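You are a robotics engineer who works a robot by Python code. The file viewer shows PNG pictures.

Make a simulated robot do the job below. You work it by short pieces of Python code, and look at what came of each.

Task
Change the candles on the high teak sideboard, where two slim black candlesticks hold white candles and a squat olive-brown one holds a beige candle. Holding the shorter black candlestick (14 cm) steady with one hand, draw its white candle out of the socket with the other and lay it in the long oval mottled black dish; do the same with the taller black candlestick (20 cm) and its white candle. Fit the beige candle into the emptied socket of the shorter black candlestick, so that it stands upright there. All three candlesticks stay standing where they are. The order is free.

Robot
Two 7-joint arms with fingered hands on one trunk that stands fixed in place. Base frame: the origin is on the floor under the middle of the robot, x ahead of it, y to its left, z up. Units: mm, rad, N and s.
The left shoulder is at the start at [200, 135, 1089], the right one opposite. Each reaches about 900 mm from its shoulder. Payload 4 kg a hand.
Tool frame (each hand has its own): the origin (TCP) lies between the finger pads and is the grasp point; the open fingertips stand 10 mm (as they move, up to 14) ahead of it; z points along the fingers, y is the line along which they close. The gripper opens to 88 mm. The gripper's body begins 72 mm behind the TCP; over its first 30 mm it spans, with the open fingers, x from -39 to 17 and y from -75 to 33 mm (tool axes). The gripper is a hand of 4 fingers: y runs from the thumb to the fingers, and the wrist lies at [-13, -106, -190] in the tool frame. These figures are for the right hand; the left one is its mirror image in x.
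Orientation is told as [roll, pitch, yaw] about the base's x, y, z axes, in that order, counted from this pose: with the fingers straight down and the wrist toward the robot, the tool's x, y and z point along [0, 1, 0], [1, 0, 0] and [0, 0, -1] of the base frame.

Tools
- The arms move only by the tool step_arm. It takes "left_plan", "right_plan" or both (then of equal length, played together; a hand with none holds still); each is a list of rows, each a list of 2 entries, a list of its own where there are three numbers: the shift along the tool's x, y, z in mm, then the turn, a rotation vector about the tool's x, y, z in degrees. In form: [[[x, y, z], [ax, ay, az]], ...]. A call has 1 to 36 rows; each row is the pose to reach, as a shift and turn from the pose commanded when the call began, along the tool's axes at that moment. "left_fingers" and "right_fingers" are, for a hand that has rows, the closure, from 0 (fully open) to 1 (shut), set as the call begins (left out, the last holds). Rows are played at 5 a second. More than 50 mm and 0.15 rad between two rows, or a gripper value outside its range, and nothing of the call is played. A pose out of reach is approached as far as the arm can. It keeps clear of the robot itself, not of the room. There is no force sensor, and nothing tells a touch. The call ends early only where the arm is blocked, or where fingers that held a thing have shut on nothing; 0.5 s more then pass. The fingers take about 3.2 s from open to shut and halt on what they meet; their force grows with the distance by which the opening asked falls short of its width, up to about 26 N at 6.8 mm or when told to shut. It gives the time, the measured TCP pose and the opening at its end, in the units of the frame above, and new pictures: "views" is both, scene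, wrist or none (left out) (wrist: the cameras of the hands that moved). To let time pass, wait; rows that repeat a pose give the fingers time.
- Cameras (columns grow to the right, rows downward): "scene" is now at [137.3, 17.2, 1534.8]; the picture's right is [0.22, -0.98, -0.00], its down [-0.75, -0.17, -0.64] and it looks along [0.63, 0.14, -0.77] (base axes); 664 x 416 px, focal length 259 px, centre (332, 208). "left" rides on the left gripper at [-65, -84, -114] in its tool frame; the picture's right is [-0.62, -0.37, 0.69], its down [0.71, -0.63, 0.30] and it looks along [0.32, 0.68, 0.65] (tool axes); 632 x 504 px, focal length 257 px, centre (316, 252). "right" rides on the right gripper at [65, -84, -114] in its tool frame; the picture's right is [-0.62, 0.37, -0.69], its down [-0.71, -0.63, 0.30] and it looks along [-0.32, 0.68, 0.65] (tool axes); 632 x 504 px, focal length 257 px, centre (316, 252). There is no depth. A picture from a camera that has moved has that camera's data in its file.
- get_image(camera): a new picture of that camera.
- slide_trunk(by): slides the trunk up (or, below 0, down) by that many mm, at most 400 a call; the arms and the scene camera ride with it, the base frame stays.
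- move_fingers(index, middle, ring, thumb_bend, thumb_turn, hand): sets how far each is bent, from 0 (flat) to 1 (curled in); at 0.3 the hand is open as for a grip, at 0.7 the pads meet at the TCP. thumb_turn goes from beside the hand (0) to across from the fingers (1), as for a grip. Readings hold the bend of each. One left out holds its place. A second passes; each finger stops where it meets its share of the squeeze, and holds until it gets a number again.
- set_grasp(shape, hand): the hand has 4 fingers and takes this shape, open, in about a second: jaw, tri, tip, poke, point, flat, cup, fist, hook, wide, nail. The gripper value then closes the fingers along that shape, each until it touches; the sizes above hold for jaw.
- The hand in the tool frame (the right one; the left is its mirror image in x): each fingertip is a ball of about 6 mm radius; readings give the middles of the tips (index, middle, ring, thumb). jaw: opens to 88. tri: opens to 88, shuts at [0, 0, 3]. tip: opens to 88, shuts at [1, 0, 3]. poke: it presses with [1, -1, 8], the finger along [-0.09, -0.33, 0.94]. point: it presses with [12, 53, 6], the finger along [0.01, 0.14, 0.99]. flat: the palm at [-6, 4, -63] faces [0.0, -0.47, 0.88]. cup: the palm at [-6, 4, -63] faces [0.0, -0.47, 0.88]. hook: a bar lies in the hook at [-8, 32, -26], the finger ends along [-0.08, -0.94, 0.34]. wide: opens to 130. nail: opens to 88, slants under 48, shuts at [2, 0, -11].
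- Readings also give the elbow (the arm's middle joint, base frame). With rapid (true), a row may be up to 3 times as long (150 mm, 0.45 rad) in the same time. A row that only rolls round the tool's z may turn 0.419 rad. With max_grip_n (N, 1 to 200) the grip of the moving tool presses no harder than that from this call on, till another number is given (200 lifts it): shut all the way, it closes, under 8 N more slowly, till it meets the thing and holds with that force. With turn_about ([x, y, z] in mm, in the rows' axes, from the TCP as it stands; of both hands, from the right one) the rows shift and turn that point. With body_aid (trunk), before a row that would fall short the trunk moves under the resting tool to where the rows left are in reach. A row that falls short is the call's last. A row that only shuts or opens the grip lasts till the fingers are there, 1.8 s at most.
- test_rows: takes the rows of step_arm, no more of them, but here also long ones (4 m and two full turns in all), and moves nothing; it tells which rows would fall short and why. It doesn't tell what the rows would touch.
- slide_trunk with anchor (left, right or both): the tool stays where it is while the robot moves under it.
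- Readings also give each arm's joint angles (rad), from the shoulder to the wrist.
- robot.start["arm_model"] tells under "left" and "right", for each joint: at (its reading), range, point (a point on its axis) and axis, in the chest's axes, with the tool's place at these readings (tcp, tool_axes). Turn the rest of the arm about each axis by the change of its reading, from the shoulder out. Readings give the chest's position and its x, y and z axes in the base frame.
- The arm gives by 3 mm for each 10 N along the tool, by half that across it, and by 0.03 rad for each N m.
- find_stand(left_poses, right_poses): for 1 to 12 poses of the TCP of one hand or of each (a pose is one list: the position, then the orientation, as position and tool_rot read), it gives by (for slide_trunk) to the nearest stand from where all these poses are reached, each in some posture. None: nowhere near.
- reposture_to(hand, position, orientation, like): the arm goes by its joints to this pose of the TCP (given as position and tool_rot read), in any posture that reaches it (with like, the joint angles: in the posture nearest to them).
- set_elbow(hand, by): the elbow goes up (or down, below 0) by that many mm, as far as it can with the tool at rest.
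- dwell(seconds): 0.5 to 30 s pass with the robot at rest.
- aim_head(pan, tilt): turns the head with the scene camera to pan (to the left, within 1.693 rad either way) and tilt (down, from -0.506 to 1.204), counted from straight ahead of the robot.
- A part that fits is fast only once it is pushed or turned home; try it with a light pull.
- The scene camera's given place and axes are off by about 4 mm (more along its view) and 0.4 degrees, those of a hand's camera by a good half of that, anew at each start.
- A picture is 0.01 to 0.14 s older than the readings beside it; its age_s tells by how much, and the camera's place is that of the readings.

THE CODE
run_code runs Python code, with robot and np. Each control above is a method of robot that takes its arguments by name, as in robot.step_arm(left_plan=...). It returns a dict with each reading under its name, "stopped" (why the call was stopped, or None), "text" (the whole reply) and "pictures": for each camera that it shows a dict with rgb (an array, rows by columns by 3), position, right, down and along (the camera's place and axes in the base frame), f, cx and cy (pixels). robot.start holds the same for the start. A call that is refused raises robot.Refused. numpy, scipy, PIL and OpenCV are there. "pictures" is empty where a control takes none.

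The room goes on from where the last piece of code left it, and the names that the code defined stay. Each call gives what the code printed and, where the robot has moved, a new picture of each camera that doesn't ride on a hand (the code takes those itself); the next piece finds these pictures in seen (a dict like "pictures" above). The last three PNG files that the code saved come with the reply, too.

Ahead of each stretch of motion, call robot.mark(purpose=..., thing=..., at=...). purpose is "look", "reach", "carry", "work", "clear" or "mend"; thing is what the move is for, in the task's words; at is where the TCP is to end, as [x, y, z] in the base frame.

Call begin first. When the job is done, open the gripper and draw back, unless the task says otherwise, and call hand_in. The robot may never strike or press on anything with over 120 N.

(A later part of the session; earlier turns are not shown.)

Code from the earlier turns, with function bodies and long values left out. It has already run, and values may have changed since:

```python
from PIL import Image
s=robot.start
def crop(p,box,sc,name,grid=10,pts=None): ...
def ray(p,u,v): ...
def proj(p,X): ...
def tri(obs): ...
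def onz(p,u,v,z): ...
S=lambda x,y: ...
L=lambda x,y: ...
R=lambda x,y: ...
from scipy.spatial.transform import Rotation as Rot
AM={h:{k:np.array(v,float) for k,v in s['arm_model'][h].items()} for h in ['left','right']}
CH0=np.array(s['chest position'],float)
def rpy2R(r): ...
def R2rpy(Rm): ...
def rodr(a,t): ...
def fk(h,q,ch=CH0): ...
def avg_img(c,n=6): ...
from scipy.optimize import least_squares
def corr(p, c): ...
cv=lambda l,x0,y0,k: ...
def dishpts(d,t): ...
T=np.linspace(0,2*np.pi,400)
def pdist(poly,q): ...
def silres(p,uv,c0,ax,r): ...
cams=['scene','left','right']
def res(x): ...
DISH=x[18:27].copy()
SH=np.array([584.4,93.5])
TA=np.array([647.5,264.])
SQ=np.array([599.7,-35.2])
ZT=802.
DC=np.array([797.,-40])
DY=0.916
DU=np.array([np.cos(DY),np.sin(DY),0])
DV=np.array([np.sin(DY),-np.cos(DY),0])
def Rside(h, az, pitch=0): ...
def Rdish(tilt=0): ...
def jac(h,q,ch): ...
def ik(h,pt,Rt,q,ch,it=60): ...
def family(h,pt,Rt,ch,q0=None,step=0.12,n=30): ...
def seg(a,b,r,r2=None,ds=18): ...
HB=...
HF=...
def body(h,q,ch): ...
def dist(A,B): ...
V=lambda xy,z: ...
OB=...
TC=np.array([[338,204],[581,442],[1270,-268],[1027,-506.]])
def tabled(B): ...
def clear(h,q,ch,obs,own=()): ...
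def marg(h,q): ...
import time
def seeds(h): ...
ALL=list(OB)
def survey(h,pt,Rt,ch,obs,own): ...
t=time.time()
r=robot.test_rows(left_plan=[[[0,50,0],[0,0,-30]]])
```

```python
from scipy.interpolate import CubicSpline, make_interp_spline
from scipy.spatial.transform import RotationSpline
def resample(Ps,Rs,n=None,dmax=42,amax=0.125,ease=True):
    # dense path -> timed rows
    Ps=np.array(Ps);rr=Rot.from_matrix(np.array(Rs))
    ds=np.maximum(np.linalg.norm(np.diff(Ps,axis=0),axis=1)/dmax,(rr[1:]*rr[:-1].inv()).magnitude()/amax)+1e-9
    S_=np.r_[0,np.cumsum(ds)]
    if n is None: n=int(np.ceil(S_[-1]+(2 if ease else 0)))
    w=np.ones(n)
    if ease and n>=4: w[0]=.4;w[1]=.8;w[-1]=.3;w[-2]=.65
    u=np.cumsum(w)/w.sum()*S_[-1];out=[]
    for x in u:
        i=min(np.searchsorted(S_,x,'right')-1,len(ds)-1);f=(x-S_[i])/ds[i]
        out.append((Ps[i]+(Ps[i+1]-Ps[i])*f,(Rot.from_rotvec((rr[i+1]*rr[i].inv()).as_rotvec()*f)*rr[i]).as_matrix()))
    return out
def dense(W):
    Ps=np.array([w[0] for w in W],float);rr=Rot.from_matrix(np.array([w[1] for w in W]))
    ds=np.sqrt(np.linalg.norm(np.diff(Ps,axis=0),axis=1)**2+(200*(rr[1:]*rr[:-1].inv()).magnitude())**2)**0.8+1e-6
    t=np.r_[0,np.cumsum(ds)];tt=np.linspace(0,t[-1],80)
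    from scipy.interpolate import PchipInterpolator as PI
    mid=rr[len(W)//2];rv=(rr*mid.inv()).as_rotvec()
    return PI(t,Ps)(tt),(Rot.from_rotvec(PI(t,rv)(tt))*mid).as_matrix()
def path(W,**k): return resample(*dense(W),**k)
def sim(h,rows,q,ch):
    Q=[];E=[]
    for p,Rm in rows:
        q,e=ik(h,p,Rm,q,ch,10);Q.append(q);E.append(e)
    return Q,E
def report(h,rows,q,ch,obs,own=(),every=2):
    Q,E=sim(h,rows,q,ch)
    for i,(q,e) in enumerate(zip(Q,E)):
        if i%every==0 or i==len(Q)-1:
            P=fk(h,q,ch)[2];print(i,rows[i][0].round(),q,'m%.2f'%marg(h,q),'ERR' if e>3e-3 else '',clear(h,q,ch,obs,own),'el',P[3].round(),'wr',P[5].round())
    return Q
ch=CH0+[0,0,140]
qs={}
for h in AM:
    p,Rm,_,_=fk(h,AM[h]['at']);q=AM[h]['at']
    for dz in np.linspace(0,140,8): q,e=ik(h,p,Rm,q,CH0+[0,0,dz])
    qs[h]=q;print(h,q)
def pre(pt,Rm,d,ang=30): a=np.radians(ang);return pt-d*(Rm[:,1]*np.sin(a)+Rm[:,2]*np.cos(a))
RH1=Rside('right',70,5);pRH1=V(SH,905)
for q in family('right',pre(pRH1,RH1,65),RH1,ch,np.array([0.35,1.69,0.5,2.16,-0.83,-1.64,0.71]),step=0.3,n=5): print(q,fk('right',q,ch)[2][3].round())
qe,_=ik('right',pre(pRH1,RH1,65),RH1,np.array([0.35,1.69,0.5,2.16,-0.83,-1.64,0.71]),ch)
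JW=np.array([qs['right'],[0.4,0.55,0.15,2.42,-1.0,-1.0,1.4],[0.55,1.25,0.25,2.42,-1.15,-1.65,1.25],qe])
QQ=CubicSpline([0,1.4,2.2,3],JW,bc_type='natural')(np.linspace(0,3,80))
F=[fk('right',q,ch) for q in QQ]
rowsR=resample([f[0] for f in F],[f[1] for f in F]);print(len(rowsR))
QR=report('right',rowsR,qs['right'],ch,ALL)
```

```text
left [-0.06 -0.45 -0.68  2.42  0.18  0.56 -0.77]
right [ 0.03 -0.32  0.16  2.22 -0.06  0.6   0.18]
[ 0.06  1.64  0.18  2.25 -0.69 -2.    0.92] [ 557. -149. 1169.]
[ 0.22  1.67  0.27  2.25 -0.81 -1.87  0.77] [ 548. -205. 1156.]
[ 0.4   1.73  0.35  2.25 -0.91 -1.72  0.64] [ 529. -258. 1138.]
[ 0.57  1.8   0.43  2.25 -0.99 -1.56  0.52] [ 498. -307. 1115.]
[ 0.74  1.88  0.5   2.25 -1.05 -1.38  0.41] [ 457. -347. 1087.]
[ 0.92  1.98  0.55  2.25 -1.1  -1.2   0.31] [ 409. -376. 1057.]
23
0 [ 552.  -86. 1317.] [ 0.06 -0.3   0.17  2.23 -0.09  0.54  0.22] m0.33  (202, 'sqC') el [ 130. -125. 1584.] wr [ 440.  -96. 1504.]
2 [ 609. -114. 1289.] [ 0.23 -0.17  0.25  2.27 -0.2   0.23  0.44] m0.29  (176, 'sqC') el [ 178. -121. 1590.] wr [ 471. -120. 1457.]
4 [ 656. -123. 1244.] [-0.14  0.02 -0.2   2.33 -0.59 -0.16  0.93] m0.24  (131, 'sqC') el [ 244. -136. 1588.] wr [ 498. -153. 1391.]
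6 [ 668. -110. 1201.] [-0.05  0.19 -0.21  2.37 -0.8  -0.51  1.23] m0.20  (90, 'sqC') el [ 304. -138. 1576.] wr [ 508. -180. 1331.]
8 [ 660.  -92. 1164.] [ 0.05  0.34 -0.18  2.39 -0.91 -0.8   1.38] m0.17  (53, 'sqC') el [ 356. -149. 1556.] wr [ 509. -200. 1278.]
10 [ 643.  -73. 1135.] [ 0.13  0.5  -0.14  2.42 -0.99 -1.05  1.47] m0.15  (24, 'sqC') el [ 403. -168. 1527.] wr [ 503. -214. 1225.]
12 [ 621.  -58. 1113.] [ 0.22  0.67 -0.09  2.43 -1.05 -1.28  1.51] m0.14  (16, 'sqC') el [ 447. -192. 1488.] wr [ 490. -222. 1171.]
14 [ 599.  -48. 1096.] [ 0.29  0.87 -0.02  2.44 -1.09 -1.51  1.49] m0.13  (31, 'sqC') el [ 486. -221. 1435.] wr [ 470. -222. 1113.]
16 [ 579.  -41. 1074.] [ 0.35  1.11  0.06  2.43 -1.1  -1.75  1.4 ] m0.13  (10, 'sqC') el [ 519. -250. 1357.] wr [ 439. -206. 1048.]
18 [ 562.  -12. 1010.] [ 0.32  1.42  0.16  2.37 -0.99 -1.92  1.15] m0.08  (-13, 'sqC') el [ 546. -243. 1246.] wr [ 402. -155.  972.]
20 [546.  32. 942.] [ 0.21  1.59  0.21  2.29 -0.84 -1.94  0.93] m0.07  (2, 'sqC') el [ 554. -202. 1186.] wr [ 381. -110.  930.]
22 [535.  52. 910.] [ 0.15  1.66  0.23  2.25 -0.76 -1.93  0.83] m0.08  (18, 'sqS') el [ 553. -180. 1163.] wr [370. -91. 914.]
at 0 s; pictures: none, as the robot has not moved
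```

```python
HB=np.vstack([seg([-13,-106,-190],[-13,-58,-126],48,42),seg([-12,-45,-108],[-10,12,-70],32,27),seg([65,-84,-114],[62,-95,-128],22),seg([62,-90,-125],[15,-75,-135],18)])
def bez(A,B,x,n=18):
    # A,B poses; x: k*6 offsets on inner Bezier control points (100mm, 0.5rad units)
    from scipy.special import comb
    k=len(x)//6;N=k+1;t=np.linspace(0,1,n+1)
    Bn=np.array([comb(N,i)*t**i*(1-t)**(N-i) for i in range(1,N)]).T
    o=Bn@np.reshape(x,(k,6))
    Ps=A[0]+(B[0]-A[0])*t[:,None]+o[:,:3]*100
    rv=Rot.from_matrix(B[1]@A[1].T).as_rotvec()
    Rs=(Rot.from_rotvec(o[:,3:]*0.5)*Rot.from_rotvec(t[:,None]*rv)).as_matrix()@A[1]
    return Ps,Rs
def pcost(h,A,B,x,q,ch,OBS,held=None,OBH=None,want=35,sign6=None,other=None,n=16):
    Ps,Rs=bez(A,B,x,n);c=0
    for i,(p,Rm) in enumerate(zip(Ps[1:],Rs[1:])):
        q0=q;q,e=ik(h,p,Rm,q,ch,4)
        b=body(h,q,ch);Bd=np.vstack([b['arm'],b['hand'],b['fing'][::2]])
        d=min(dist(Bd,OBS),tabled(np.vstack([b['arm'],b['hand']])))
        if held is not None: d=min(d,dist(np.c_[held[:,:3]@Rm.T+p,held[:,3]],OBS if OBH is None else OBH))
        if other is not None: d=min(d,dist(Bd,other[min(i,len(other)-1)]))
        c+=(max(0,want-d)/15)**2+(max(0,0.2-marg(h,q))/0.08)**2+min(e,1)*30+2.0*((q-q0)**2).sum()
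    c+=(np.diff(Ps,axis=0)**2).sum()/60**2*1.5
    if sign6: c+=20*max(0,-sign6*q[5])
    return c
def es(f,x0,sig=0.4,gens=25,lam=20,seed=0,tmax=50):
    rs=np.random.RandomState(seed);m=np.array(x0,float);n=len(m);sd=np.ones(n)*sig;best=(f(m),m.copy());t=time.time()
    mu=lam//3;w=np.log(mu+.5)-np.log(np.arange(1,mu+1));w/=w.sum()
    for g in range(gens):
        Z=rs.randn(lam//2,n);X=m+sd*np.vstack([Z,-Z]);fs=np.array([f(x) for x in X]);o=np.argsort(fs)[:mu]
        if fs[o[0]]<best[0]: best=(fs[o[0]],X[o[0]].copy())
        sd=np.sqrt(0.8*sd**2+0.2*(w@(X[o]-m)**2))*0.98;m=w@X[o]
        if time.time()-t>tmax: break
    fm=f(m)
    return (fm,m) if fm<best[0] else best
DZ=180;ch=CH0+[0,0,DZ]
for h in AM:
    p,Rm,_,_=fk(h,AM[h]['at']);q=AM[h]['at']
    for dz in np.linspace(0,DZ,8): q,e=ik(h,p,Rm,q,CH0+[0,0,dz])
    qs[h]=q;print(h,q)
for az,pi in [(70,20),(76,15),(76,20),(76,25)]:
    RH1=Rside('right',az,pi)
    for d_ in (60,0):
        q,e=ik('right',pre(pRH1,RH1,d_),RH1,np.array([0.,1.6,0.15,2.16,-0.6,-1.7,0.9]),ch);print(az,pi,d_,q,clear('right',q,ch,ALL,['shS']),fk('right',q,ch)[2][3].round())
RH1=Rside('right',76,20)
A=fk('right',qs['right'],ch)[:2];B=(pre(pRH1,RH1,60),RH1)
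OBS=np.vstack([OB[k][::2] for k in ALL])
t=time.time()
x0=np.array([1.2,-1,0.6,0,-0.8,0, -0.8,-1.2,0.3,0,0,0.5])
cR,xR=es(lambda x:pcost('right',A,B,x,qs['right'],ch,OBS,sign6=-1),x0,gens=40,tmax=45);print(cR,xR,time.time()-t)
rowsR=resample(*bez(A,B,xR,80));QR=report('right',rowsR,qs['right'],ch,ALL,every=1)
```

```text
left [-0.17 -0.41 -0.82  2.51  0.24  0.41 -0.88]
right [ 0.04 -0.29  0.18  2.33 -0.09  0.46  0.21]
70 20 60 [ 0.03  1.57  0.21  2.3  -0.49 -1.83  0.82] (22, 'sqC') [ 561. -139. 1233.]
70 20 0 [-0.01  1.56  0.28  2.14 -0.4  -1.67  0.86] (28, 'sqC') [ 561. -120. 1238.]
76 15 60 [ 0.04  1.58  0.13  2.22 -0.67 -1.8   0.9 ] (13, 'sqC') [ 560. -145. 1228.]
76 15 0 [-0.01  1.57  0.22  2.08 -0.57 -1.66  0.95] (24, 'sqC') [ 561. -125. 1232.]
76 20 60 [ 0.02  1.53  0.14  2.28 -0.6  -1.76  0.86] (13, 'sqC') [ 562. -138. 1249.]
76 20 0 [-0.03  1.53  0.22  2.12 -0.51 -1.61  0.91] (25, 'sqC') [ 562. -118. 1249.]
76 25 60 [ 0.    1.47  0.15  2.32 -0.52 -1.7   0.83] (14, 'sqC') [ 562. -131. 1270.]
76 25 0 [-0.05  1.48  0.22  2.16 -0.43 -1.56  0.87] (26, 'sqC') [ 562. -110. 1266.]
36.931590542946424 [ 0.67 -0.8  -0.21 -0.53  2.48  0.01 -2.09 -0.67 -0.52  1.79  0.96  2.24] 17.316660404205322
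0 [ 542.  -80. 1316.] [ 0.03 -0.25  0.17  2.3  -0.07  0.49  0.2 ] m0.26  (196, 'sqC') el [ 147. -127. 1627.] wr [ 445.  -94. 1511.]
1 [ 546.  -83. 1302.] [ 0.02 -0.17  0.13  2.26 -0.03  0.56  0.15] m0.31  (178, 'sqC') el [ 173. -130. 1630.] wr [ 468. -100. 1505.]
2 [ 550.  -86. 1283.] [ 0.   -0.08  0.08  2.21  0.04  0.62  0.08] m0.35  (155, 'sqC') el [ 206. -132. 1631.] wr [ 496. -110. 1493.]
3 [ 550.  -88. 1262.] [ 0.01  0.    0.04  2.18  0.14  0.68 -0.02] m0.38  (131, 'sqC') el [ 238. -134. 1629.] wr [ 520. -123. 1475.]
4 [ 548.  -89. 1239.] [ 0.03  0.09  0.02  2.17  0.25  0.72 -0.13] m0.39  (105, 'sqC') el [ 268. -136. 1625.] wr [ 538. -139. 1450.]
5 [ 541.  -89. 1213.] [ 0.08  0.17  0.01  2.18  0.38  0.75 -0.27] m0.38  (80, 'sqC') el [ 297. -142. 1618.] wr [ 549. -158. 1420.]
6 [ 532.  -88. 1187.] [ 0.14  0.25  0.02  2.21  0.52  0.76 -0.42] m0.36  (57, 'sqC') el [ 324. -151. 1609.] wr [ 553. -177. 1385.]
7 [ 520.  -84. 1161.] [ 0.22  0.34  0.05  2.25  0.66  0.77 -0.59] m0.32  (43, 'sqC') el [ 351. -166. 1597.] wr [ 550. -195. 1346.]
8 [ 508.  -79. 1135.] [ 0.3   0.43  0.09  2.29  0.8   0.77 -0.77] m0.28  (36, 'sqC') el [ 378. -187. 1580.] wr [ 541. -211. 1304.]
9 [ 495.  -72. 1109.] [ 0.39  0.55  0.15  2.33  0.94  0.76 -0.97] m0.24  (34, 'sqC') el [ 404. -214. 1558.] wr [ 528. -224. 1261.]
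10 [ 482.  -63. 1083.] [ 0.48  0.68  0.2   2.36  1.07  0.76 -1.16] m0.21  (40, 'sqC') el [ 429. -247. 1526.] wr [ 512. -233. 1215.]
11 [ 472.  -53. 1056.] [ 0.57  0.83  0.25  2.37  1.19  0.75 -1.37] m0.19  (47, 'sqC') el [ 450. -284. 1485.] wr [ 493. -238. 1169.]
12 [ 464.  -39. 1030.] [ 0.65  1.    0.3   2.38  1.32  0.74 -1.58] m0.19  (52, 'sqC') el [ 463. -322. 1433.] wr [ 472. -236. 1123.]
13 [ 463.  -24. 1005.] [ 0.72  1.17  0.34  2.37  1.46  0.73 -1.81] m0.20  (53, 'sqC') el [ 468. -354. 1377.] wr [ 451. -228. 1081.]
14 [468.  -8. 983.] [ 0.77  1.33  0.38  2.36  1.62  0.75 -2.05] m0.21  (50, 'sqC') el [ 465. -376. 1323.] wr [ 433. -213. 1047.]
15 [478.   7. 965.] [ 0.8   1.45  0.41  2.34  1.79  0.8  -2.27] m0.22  (44, 'sqC') el [ 463. -384. 1278.] wr [ 419. -194. 1023.]
16 [493.  21. 951.] [ 0.79  1.55  0.43  2.33  1.95  0.88 -2.47] m0.23  (36, 'sqC') el [ 464. -382. 1243.] wr [ 408. -173. 1005.]
17 [509.  33. 939.] [ 0.77  1.63  0.45  2.32  2.09  0.99 -2.63] m0.25  (28, 'sqC') el [ 468. -372. 1214.] wr [ 401. -149.  993.]
18 [526.  44. 930.] [ 0.74  1.7   0.49  2.3   2.21  1.11 -2.76] m0.24  (20, 'sqC') el [ 473. -359. 1189.] wr [ 398. -124.  983.]
19 [538.  50. 925.] [ 0.71  1.75  0.52  2.28  2.28  1.18 -2.84] m0.16  (15, 'sqC') el [ 476. -349. 1173.] wr [ 397. -106.  978.]
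20 [543.  53. 923.] [ 0.7   1.77  0.53  2.27  2.31  1.22 -2.87] m0.13  (13, 'sqC') el [ 477. -345. 1166.] wr [396. -98. 976.]
at 0 s; pictures: none, as the robot has not moved
```

```python
ST=dict(s)
def upd(r,pr=True):
    for k,v in r.items():
        if k not in('pictures','text'): ST[k]=v
    if pr: print(r['text'])
def meas(h): return np.array(ST[h+'_position'],float),rpy2R(ST[h+'_tool_rot'])
def qn(h): return np.array(ST[h+'_joint angles'],float)
def chn(): return np.array(ST['chest position'],float)
robot.mark(purpose='reach',thing='shorter black candlestick and its white candle',at=[584,93,905])
r=robot.slide_trunk(by=160,anchor='both');upd(r)
for h in AM:
    p,Rm,_,_=fk(h,AM[h]['at']);q=AM[h]['at']
    for dz in np.linspace(0,160,8): q,e=ik(h,p,Rm,q,CH0+[0,0,dz])
    print(h,q,fk(h,qn(h),chn())[0])
```

```text
time_s: 2.8
left_position: [448.0, 287.6, 1262.5]
left_tool_rot: [-0.001, 0.002, -0.002]
left_finger_gap: 87.8
left_shape: jaw
left_bend: [0.3, 0.3, 0.3, 0.3, 0.97]
left_fingertips: [[-4.7, 48.9, 2.1], [9.0, 50.0, 3.1], [23.3, 50.1, -0.3], [-0.2, -50.2, 1.1]]
left_joint angles: [-0.106, -0.431, -0.74, 2.468, 0.206, 0.483, -0.822]
left_elbow: [77.2, 173.6, 1586.2]
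right_position: [540.6, -79.3, 1321.0]
right_tool_rot: [0.0, 0.002, 0.0]
right_finger_gap: 87.8
right_shape: jaw
right_bend: [0.3, 0.3, 0.3, 0.3, 0.97]
right_fingertips: [[5.0, 48.9, 2.3], [-8.7, 50.0, 2.9], [-22.7, 49.9, 0.5], [-0.5, -50.2, 0.7]]
right_joint angles: [0.035, -0.304, 0.169, 2.276, -0.072, 0.525, 0.194]
right_elbow: [127.3, -122.9, 1604.0]
trunk travel left (down, up): [-704.0, 66.0]
chest position: [201.3, 1.1, 1248.6]
chest axes: [[1.0, 0.0, -0.0008], [0.0, 1.0, -0.0002], [0.0008, 0.0002, 1.0]]
head pan, tilt: [0.218, 0.871]
left [-0.1  -0.43 -0.74  2.47  0.21  0.49 -0.82] [ 446.61  288.2  1262.81]
right [ 0.03 -0.31  0.17  2.28 -0.07  0.53  0.2 ] [ 540.1   -78.47 1322.56]
at 3 s; pictures: scene
```

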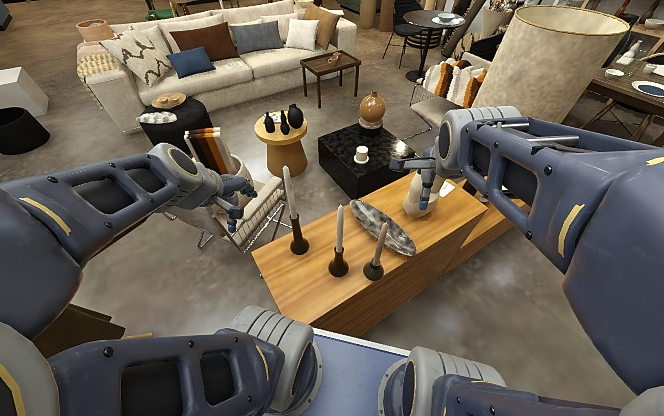

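```python
S1=seen['scene']
ch=chn()
RH1=Rside('right',72,20)
A=meas('right');B=(pre(pRH1,RH1,60,34),RH1)
def fitbez(A,B,Ps,Rs,k=3):
    n=len(Ps)-1
    def f(x):
        P_,R_=bez(A,B,x,n)
        return np.r_[((P_-Ps)/100).ravel(),2*(Rot.from_matrix(R_)*Rot.from_matrix(Rs).inv()).as_rotvec().ravel()]
    return least_squares(f,np.zeros(6*k)).x
qe,_=ik('right',*B,np.array([0.2,1.6,0.25,2.2,-0.7,-1.64,0.8]),ch)
JW=np.array([qn('right'),[0.4,0.55,0.1,2.38,-0.8,-0.9,1.1],[0.6,1.25,0.2,2.38,-1.15,-1.35,1.15],qe])
QQ=CubicSpline([0,1.4,2.2,3],JW,bc_type='natural')(np.linspace(0,3,20))
F=[fk('right',q,ch) for q in QQ]
x0=fitbez(A,B,np.array([f[0] for f in F]),np.array([f[1] for f in F]),2)
cR,xR=es(lambda x:pcost('right',A,B,x,qn('right'),ch,OBS,sign6=-5,want=40),x0,sig=0.3,gens=70,tmax=45);print(cR,xR)
AR,BR=A,B
rowsR=resample(*bez(A,B,xR,80));QR=report('right',rowsR,qn('right'),ch,ALL,every=1)
RL1=Rside('left',-95);pL1=V(SH,1050)
AL=meas('left');BL=(pre(pL1,RL1,60,25),RL1)
cL,xL=es(lambda x:pcost('left',AL,BL,x,qn('left'),ch,OBS,sign6=5,want=50),np.zeros(12),sig=0.3,gens=50,tmax=30);print(cL,xL)
rowsL=resample(*bez(AL,BL,xL,80));QL=report('left',rowsL,qn('left'),ch,ALL,every=2)
```

```text
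15.309111217179026 [ 3.32 -1.32 -0.07 -1.27 -1.31 -0.2  -2.12 -1.38 -1.47  2.9   1.95  0.92]
0 [ 555.  -83. 1315.] [ 0.06 -0.27  0.18  2.28 -0.11  0.46  0.22] m0.28  (198, 'sqC') el [ 141. -124. 1606.] wr [ 444.  -93. 1501.]
1 [ 583.  -91. 1300.] [ 0.13 -0.2   0.23  2.29 -0.18  0.32  0.28] m0.27  (191, 'sqC') el [ 167. -121. 1610.] wr [ 460.  -98. 1480.]
2 [ 614. -101. 1277.] [ 0.23 -0.1   0.3   2.31 -0.3   0.14  0.39] m0.26  (162, 'sqC') el [ 204. -124. 1611.] wr [ 481. -111. 1448.]
3 [ 638. -110. 1246.] [ 0.3   0.02  0.31  2.33 -0.47 -0.05  0.54] m0.24  (134, 'sqC') el [ 244. -136. 1609.] wr [ 498. -132. 1411.]
4 [ 650. -118. 1211.] [ 0.43  0.14  0.37  2.35 -0.67 -0.22  0.73] m0.22  (109, 'sqC') el [ 283. -157. 1601.] wr [ 509. -160. 1372.]
5 [ 649. -121. 1183.] [ 0.54  0.24  0.41  2.36 -0.81 -0.34  0.84] m0.20  (91, 'sqC') el [ 311. -182. 1591.] wr [ 512. -185. 1340.]
6 [ 642. -122. 1158.] [ 0.62  0.34  0.44  2.37 -0.92 -0.43  0.92] m0.19  (79, 'sqC') el [ 333. -209. 1578.] wr [ 512. -206. 1311.]
7 [ 632. -122. 1135.] [ 0.69  0.43  0.46  2.38 -1.02 -0.5   0.99] m0.19  (72, 'sqC') el [ 351. -237. 1562.] wr [ 509. -224. 1282.]
8 [ 620. -120. 1113.] [ 0.75  0.53  0.47  2.38 -1.12 -0.56  1.05] m0.18  (70, 'sqC') el [ 367. -265. 1543.] wr [ 505. -240. 1254.]
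9 [ 606. -117. 1092.] [ 0.79  0.63  0.47  2.38 -1.2  -0.61  1.1 ] m0.18  (73, 'sqC') el [ 380. -293. 1520.] wr [ 499. -253. 1224.]
10 [ 591. -113. 1072.] [ 0.83  0.74  0.47  2.38 -1.28 -0.65  1.14] m0.18  (68, 'sqC') el [ 392. -320. 1494.] wr [ 491. -263. 1193.]
11 [ 574. -107. 1051.] [ 0.86  0.84  0.45  2.38 -1.35 -0.69  1.18] m0.19  (55, 'sqC') el [ 402. -345. 1464.] wr [ 481. -271. 1161.]
12 [ 556. -100. 1031.] [ 0.89  0.95  0.43  2.37 -1.42 -0.73  1.21] m0.19  (44, 'sqC') el [ 410. -368. 1430.] wr [ 469. -274. 1128.]
13 [ 538.  -90. 1010.] [ 0.91  1.07  0.4   2.36 -1.46 -0.76  1.23] m0.20  (35, 'sqC') el [ 417. -387. 1391.] wr [ 454. -273. 1093.]
14 [518. -76. 987.] [ 0.92  1.21  0.37  2.35 -1.48 -0.8   1.22] m0.21  (32, 'sqC') el [ 423. -403. 1346.] wr [ 435. -266. 1055.]
15 [498. -55. 961.] [ 0.93  1.36  0.35  2.35 -1.45 -0.84  1.15] m0.22  (39, 'sqC') el [ 427. -414. 1290.] wr [ 410. -246. 1016.]
16 [488. -23. 938.] [ 0.92  1.53  0.36  2.36 -1.29 -0.89  0.94] m0.21  (43, 'sqC') el [ 430. -414. 1231.] wr [ 386. -209.  987.]
17 [495.   7. 926.] [ 0.88  1.64  0.41  2.37 -1.08 -1.    0.67] m0.19  (35, 'sqC') el [ 440. -399. 1189.] wr [ 375. -167.  976.]
18 [508.  28. 922.] [ 0.82  1.71  0.46  2.38 -0.93 -1.12  0.47] m0.19  (29, 'sqC') el [ 454. -380. 1167.] wr [ 374. -134.  975.]
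19 [523.  45. 921.] [ 0.75  1.75  0.51  2.37 -0.83 -1.23  0.32] m0.20  (27, 'sqC') el [ 467. -359. 1152.] wr [ 376. -106.  975.]
20 [533.  55. 922.] [ 0.71  1.78  0.55  2.36 -0.78 -1.3   0.23] m0.21  (24, 'sqC') el [ 475. -345. 1144.] wr [379. -89. 975.]
21 [538.  59. 922.] [ 0.69  1.79  0.57  2.35 -0.75 -1.33  0.19] m0.21  (21, 'shS') el [ 479. -339. 1141.] wr [381. -82. 975.]
3.724829473233645 [ 0.1   0.01  0.09  0.54  2.14 -0.2  -0.39  0.13 -0.11 -0.25  0.81 -0.04]
0 [ 450.  286. 1260.] [-0.11 -0.39 -0.73  2.44  0.21  0.52 -0.81] m0.12  (134, 'taC') el [  93.  173. 1593.] wr [ 354.  301. 1454.]
2 [ 460.  276. 1246.] [-0.15 -0.2  -0.75  2.34  0.24  0.69 -0.76] m0.23  (114, 'taC') el [ 158.  167. 1608.] wr [ 405.  306. 1454.]
4 [ 471.  263. 1224.] [-0.18  0.03 -0.81  2.24  0.38  0.87 -0.79] m0.33  (94, 'taC') el [ 240.  156. 1609.] wr [ 457.  317. 1435.]
6 [ 482.  247. 1196.] [-0.11  0.26 -0.81  2.18  0.6   1.04 -0.88] m0.38  (77, 'taC') el [ 318.  150. 1591.] wr [ 490.  337. 1394.]
8 [ 492.  230. 1166.] [ 0.03  0.42 -0.74  2.19  0.83  1.15 -1.  ] m0.37  (69, 'taC') el [ 371.  166. 1567.] wr [ 492.  360. 1340.]
10 [ 502.  214. 1137.] [ 0.18  0.56 -0.64  2.23  1.06  1.25 -1.16] m0.33  (64, 'taC') el [ 409.  196. 1539.] wr [ 477.  375. 1281.]
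12 [ 514.  198. 1111.] [ 0.31  0.71 -0.52  2.26  1.26  1.38 -1.34] m0.31  (60, 'taC') el [ 441.  233. 1502.] wr [ 461.  381. 1216.]
14 [ 529.  181. 1087.] [ 0.42  0.89 -0.38  2.25  1.42  1.52 -1.51] m0.32  (54, 'taC') el [ 469.  271. 1451.] wr [ 453.  376. 1147.]
16 [ 550.  161. 1062.] [ 0.49  1.08 -0.24  2.16  1.51  1.66 -1.65] m0.35  (46, 'shC') el [ 492.  301. 1388.] wr [ 462.  360. 1073.]
18 [ 564.  150. 1050.] [ 0.5   1.17 -0.16  2.09  1.55  1.72 -1.69] m0.29  (41, 'shC') el [ 501.  308. 1356.] wr [ 475.  348. 1037.]
at 3 s; pictures: none, as the robot has not moved
```

```python
CMD={}
def sync(*hs):
    for h in hs or ('left','right'): CMD[h]=meas(h)
def torows(h,rows):
    p0,R_=CMD[h]
    return [[(R_.T@(p-p0)).tolist(),np.degrees(Rot.from_matrix(R_.T@Rm).as_rotvec()).tolist()] for p,Rm in rows]
LOG=[]
def go(left=None,right=None,test=False,**kw):
    a={}
    if left is not None:a['left_plan']=torows('left',left)
    if right is not None:a['right_plan']=torows('right',right)
    if test: 
        r=robot.test_rows(**a);print(r['text'].split('\nleft fingertips')[0].split('\nright fingertips')[0]);return 'every row is in reach' in r['text']
    r=robot.step_arm(**a,**kw);upd(r,False);LOG.append(r)
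    if left is not None:CMD['left']=left[-1]
    if right is not None:CMD['right']=right[-1]
    show(r);return r
def show(r):
    print('t',r['time_s'],'stopped',r['stopped'],'chest',r['chest position'])
    for l in r['text'].split('\n'):
        if not l.startswith(('left_','right_','time_s','trunk travel','chest','head pan')): print('  >>',l)
    for h in('left','right'):
        p,Rm=meas(h)
        print(h,p,'err',p-CMD[h][0],'rot',np.degrees(Rot.from_matrix(Rm@CMD[h][1].T).as_rotvec()),'gap',r[h+'_finger_gap'],'bend',r[h+'_bend'],'\n   q',qn(h),'el',r[h+'_elbow'],'\n   tips',r[h+'_fingertips'])
def pics(cs=cams):
    return {c:robot.get_image(camera=c)['pictures'][c] for c in cs}
def full(p,name,k=2):
    im=Image.fromarray(p['rgb']);im.resize((im.width*k,im.height*k),Image.LANCZOS).save(name)
sync()
n=23
rowsR=resample(*bez(AR,BR,xR,80),n=n);rowsL=resample(*bez(AL,BL,xL,80),n=n)
if go(rowsL,rowsR,test=True):
    robot.mark(purpose='reach',thing='shorter black candlestick and its white candle',at=pRH1.tolist())
    r=go(rowsL,rowsR)
    P1=pics()
    for c in('left','right'): full(P1[c],c+'.png')
```

```text
every row is in reach
t 8.5 stopped None chest [202.5, -0.3, 1245.6]
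  >> left joints allow a turn about the tool's z of: [2.967, -4.014]
  >> right joints allow a turn about the tool's z of: [1.92, -4.189]
left [ 562.9  150.4 1050.4] err [-0.98  0.52  0.4 ] rot [0.18 0.27 0.13] gap 87.8 bend [0.3, 0.3, 0.3, 0.3, 0.97] 
   q [ 0.52  1.16 -0.15  2.1   1.53  1.7  -1.69] el [494.4, 311.3, 1356.3] 
   tips [[-4.7, 48.9, 2.1], [9.0, 50.0, 3.1], [23.3, 50.1, -0.3], [-0.2, -50.2, 1.1]]
right [538.3  59.1 924.8] err [ 0.25 -0.31  2.79] rot [ 0.12 -0.04 -0.22] gap 87.8 bend [0.3, 0.3, 0.3, 0.3, 0.97] 
   q [ 0.6   1.72  0.53  2.37 -0.73 -1.42  0.27] el [501.4, -317.0, 1160.0] 
   tips [[5.0, 48.9, 2.3], [-8.7, 50.0, 2.9], [-22.7, 49.9, 0.5], [-0.5, -50.2, 0.7]]
at 8 s; pictures: scene, left.png, right.png
```

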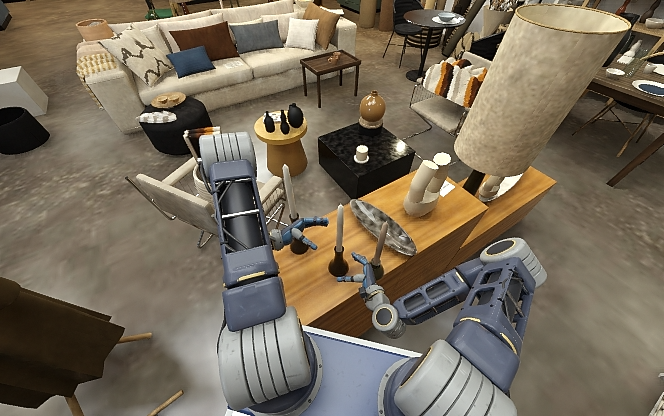

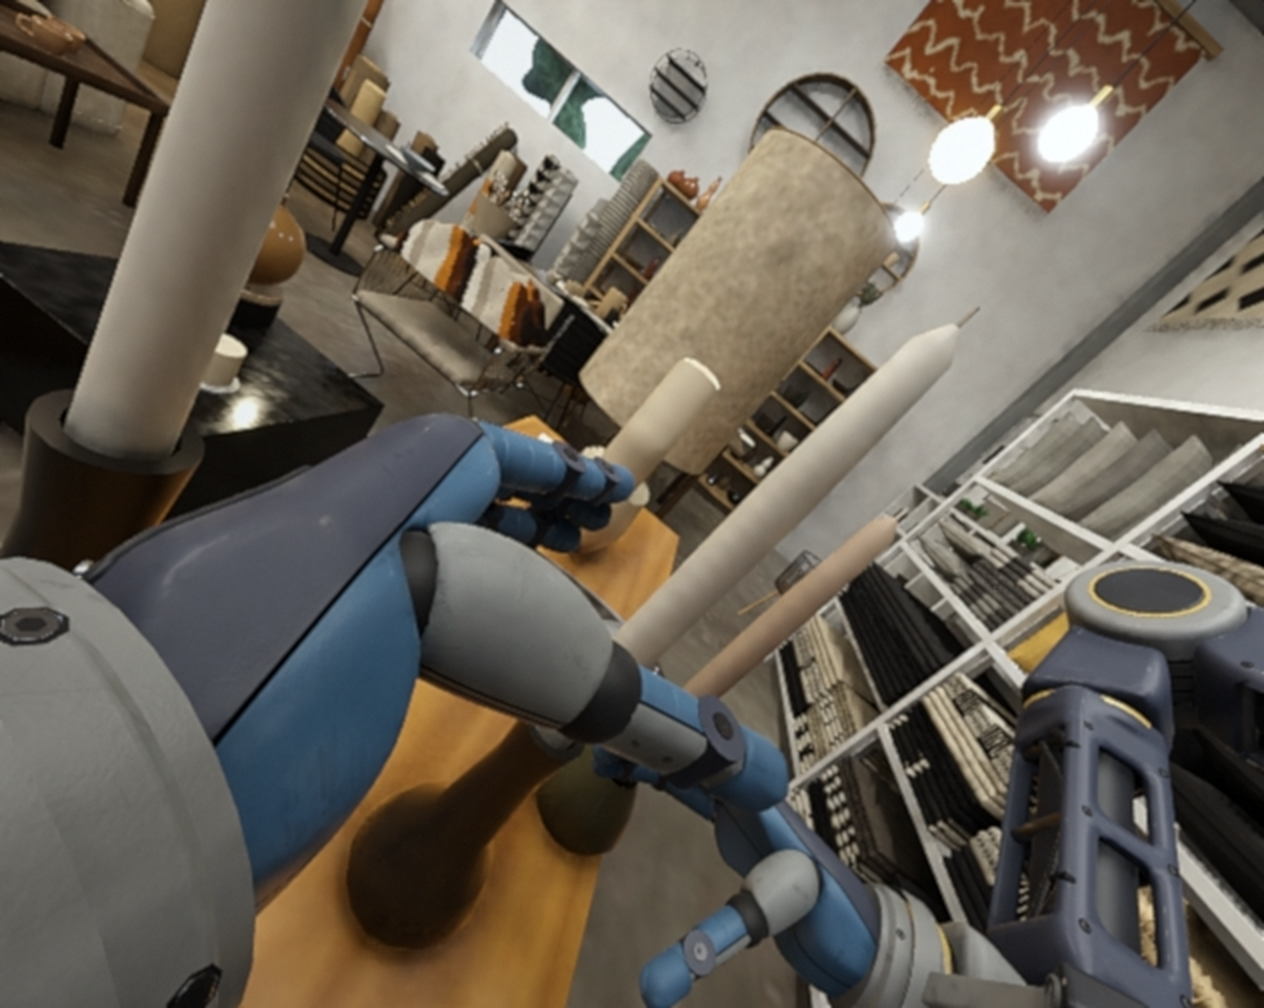

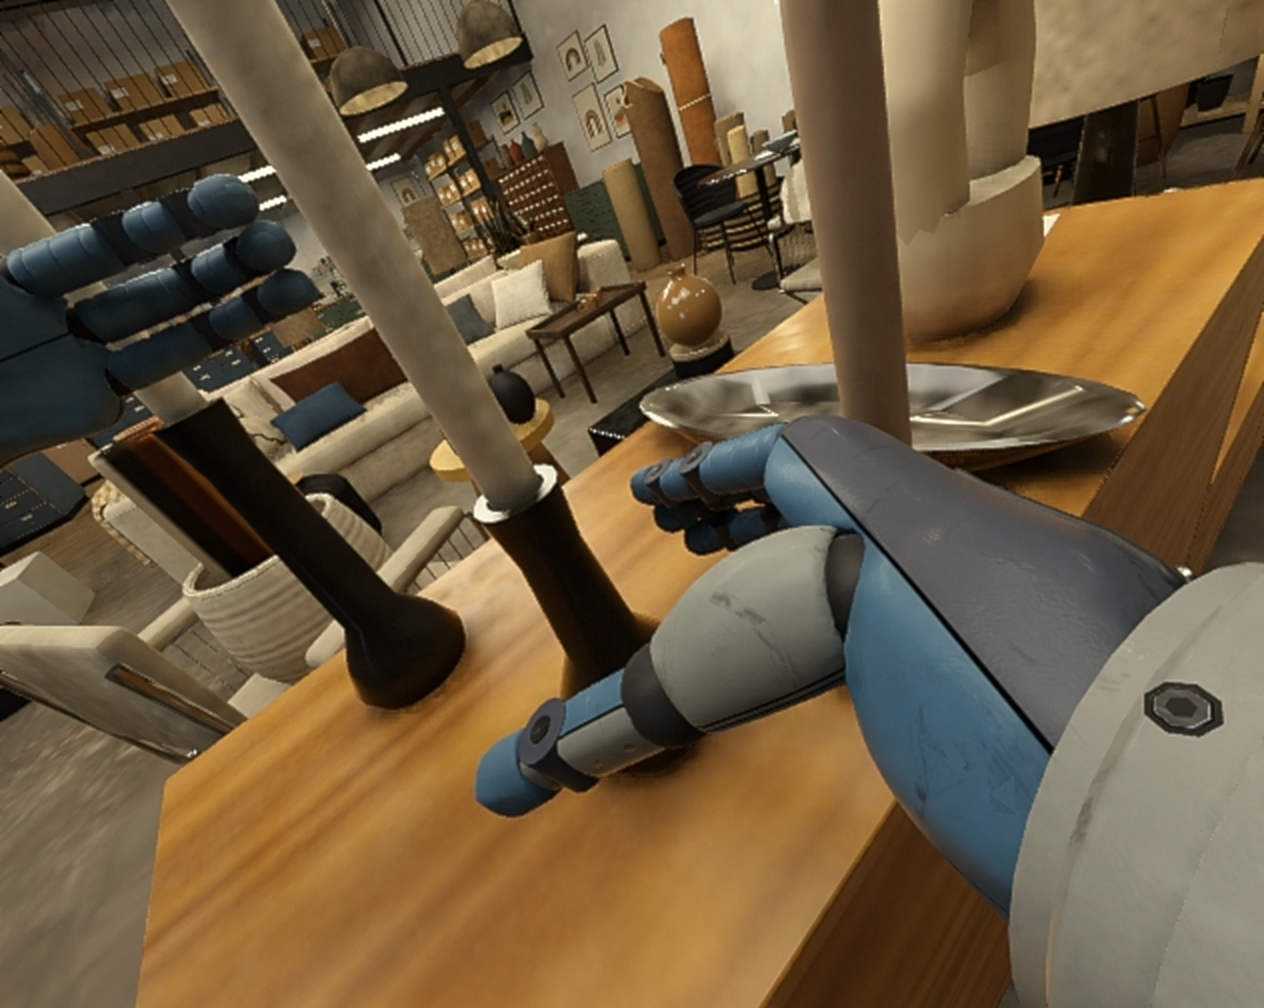

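```python
from scipy.ndimage import map_coordinates, gaussian_filter
def silpts(p,c0,ax,r,ts):
    ax=np.array(ax,float);ax/=np.linalg.norm(ax);v=p['position']-c0;v=v-ax*(v@ax);D=np.linalg.norm(v);v/=D;w=np.cross(ax,v)
    return [proj(p,c0+np.outer(ts,ax)+r*(v*r/D+sg*w*np.sqrt(1-(r/D)**2))) for sg in(1,-1)]
def circ(c,r,n=60):
    t=np.linspace(0,2*np.pi,n);return np.array(c)+r*np.c_[np.cos(t),np.sin(t),0*t]
def overlay(p):
    o=[]
    for xy,z0,z1 in[(SH,943,1160),(TA,998,1220),(SQ,883,1100)]:
        o+=silpts(p,V(xy,0),[0,0,1],10,np.arange(z0,z1,5));o.append(proj(p,circ(V(xy,z0),16)))
    o.append(proj(p,dishpts(DISH,T[::4])))
    for h in AM:
        pp,Rm=meas(h);o.append(proj(p,np.array(ST[h+'_fingertips'])@Rm.T+pp))
    return np.vstack(o)
crop(P1['left'],(0,0,632,504),2,'a.png',grid=20,pts=overlay(P1['left']))
crop(P1['right'],(0,0,632,504),2,'b.png',grid=20,pts=overlay(P1['right']))
crop(P1['scene'],(260,150,440,320),6,'c.png',pts=overlay(P1['scene']))
ST1=dict(ST)
```

```text
at 8 s; pictures: a.png, b.png, c.png
```

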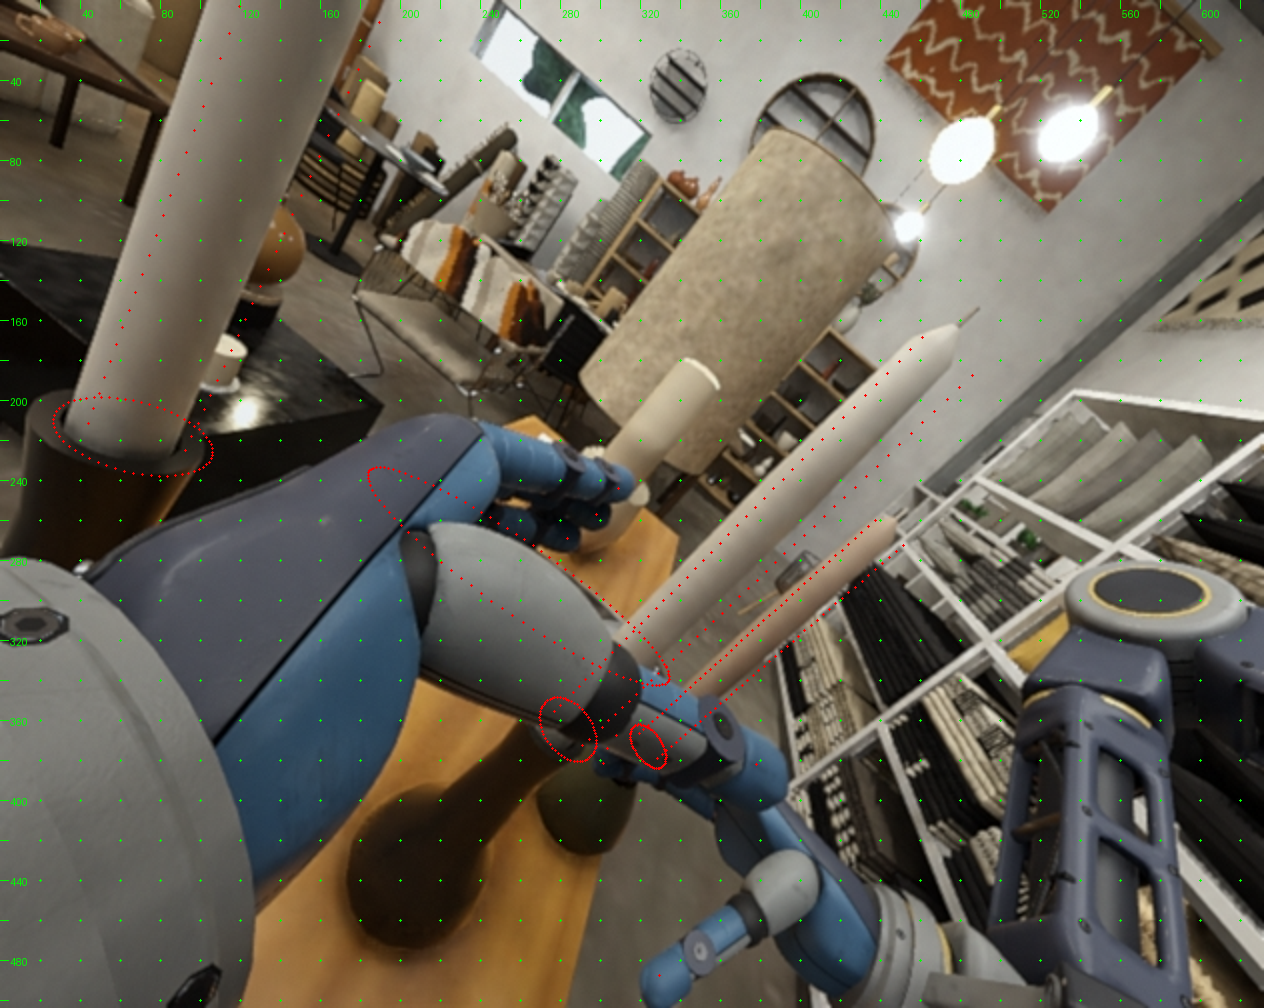

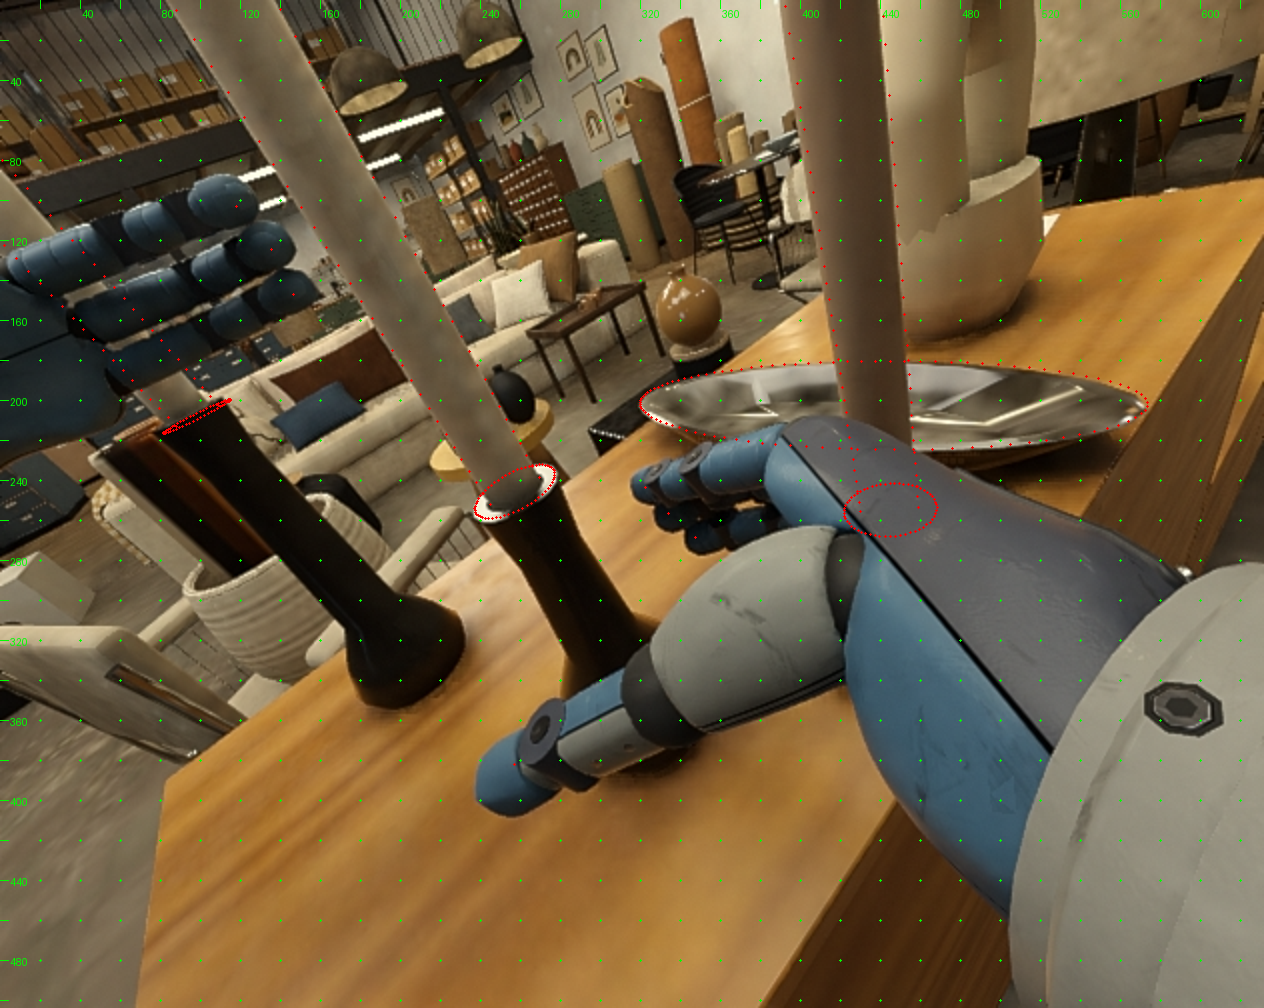

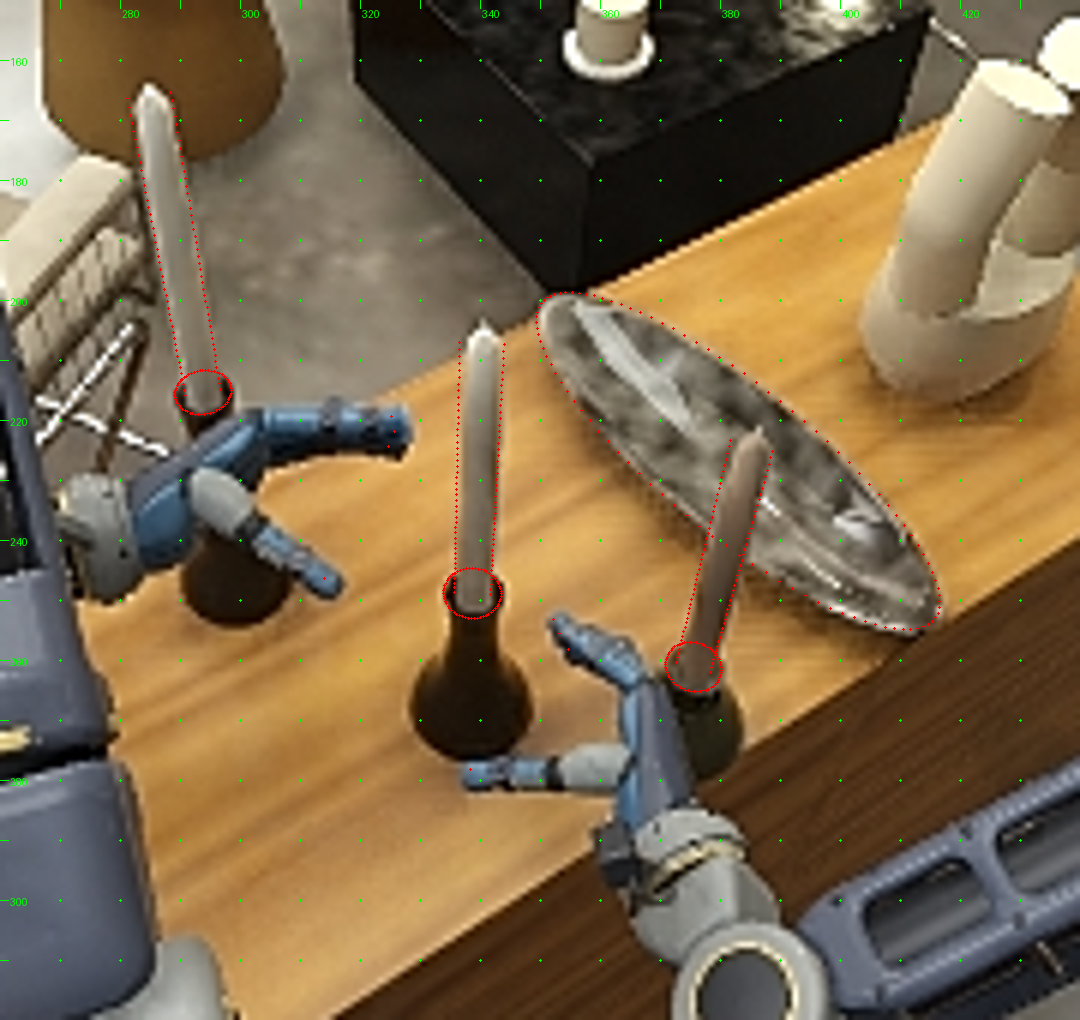

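```python
def edges(p,c0,ax,r,ts,win=9,sm=4):
    img=gaussian_filter(p['rgb'].astype(float),(0.6,0.6,0));out=[]
    for line in silpts(p,c0,ax,r,ts):
        ok=(line[:,0]>4)&(line[:,0]<img.shape[1]-4)&(line[:,1]>4)&(line[:,1]<img.shape[0]-4);line=line[ok]
        d=line[-1]-line[0];d/=np.linalg.norm(d);nn=np.array([-d[1],d[0]]);offs=np.arange(-win,win+.01,0.2)
        X=line[:,None,:]+offs[None,:,None]*nn
        I=np.stack([map_coordinates(img[...,k],[X[...,1]-.5,X[...,0]-.5],order=3,mode='nearest') for k in range(3)],-1)
        G=np.linalg.norm(np.gradient(I,axis=1),axis=2);G=G/(G.max(1,keepdims=True)+2)
        u=((line-line[0])@d);u/=u[-1];best=(-1,0,0);N=len(offs)
        for i in range(N):
            idx=np.round(i+(np.arange(N)[:,None]-i)*u[None,:]).astype(int)
            sc=G[np.arange(len(u))[None,:],idx].mean(1);j=sc.argmax()
            if sc[j]>best[0]:best=(sc[j],i,j)
        out+=[line[0]+offs[best[1]]*nn,line[-1]+offs[best[2]]*nn]
    return np.array(out)
def lateral(p,E,xy):
    # signed miss (mm) of each edge ray from a vertical axis; + = ray passes left of axis
    o=[]
    for uv in E:
        a,d=ray(p,*uv);d2=d[:2]/np.linalg.norm(d[:2]);nn=np.array([-d2[1],d2[0]]);o.append((a[:2]-xy)@nn)
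    o=np.array(o);return (o[:2]+o[2:])/2,abs(o[:2]-o[2:]),nn
ED1={}
for c,nm,xy,z0,z1,w in[('left','short',SH,1015,1130,9),('left','tall',TA,1010,1085,14),('left','beige',SQ,965,1050,6),('right','short',SH,960,1065,4),('right','beige',SQ,920,1010,5),('scene','short',SH,960,1130,2),('scene','tall',TA,1010,1190,2),('scene','beige',SQ,900,1050,2)]:
    E=edges(P1[c],V(xy,0),[0,0,1],10,np.linspace(z0,z1,60),w);ED1[c,nm]=E
    print(c,nm,*lateral(P1[c],E,xy))
for h in AM:
    pp,Rm=meas(h);print(h,Rm.T@(P1[h]['position']-pp),proj(P1[h],np.array(ST[h+'_fingertips'])@Rm.T+pp))
crop(P1['left'],(220,190,420,420),5,'a.png',pts=overlay(P1['left']))
crop(P1['right'],(212,190,412,420),5,'b.png',pts=overlay(P1['right']))
crop(P1['right'],(40,60,200,230),6,'c.png',pts=overlay(P1['right']))
```

```text
left short [4.62 4.89] [21.5  19.12] [0.85 0.53]
left tall [3.41 3.36] [21.58 20.98] [-0.05  1.  ]
left beige [3.42 3.46] [20.63 19.93] [0.93 0.37]
right short [0.2  0.51] [20.95 20.83] [-0.56  0.83]
right beige [1.01 1.06] [20.6  20.76] [0.16 0.99]
scene short [-0.97 -1.38] [19.34 17.22] [-0.18  0.98]
scene tall [-0.67 -0.  ] [22.68 21.12] [-0.45  0.89]
scene beige [-1.98 -0.26] [18.64 21.74] [0.09 1.  ]
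left [ -62.77  -82.66 -113.8 ] [[309.32 244.29]
 [298.4  257.25]
 [283.59 269.36]
 [378.27 382.45]]
right [  64.    -83.39 -113.89] [[322.92 243.85]
 [334.14 256.56]
 [347.54 268.87]
 [257.35 382.2 ]]
at 8 s; pictures: a.png, b.png, c.png
```

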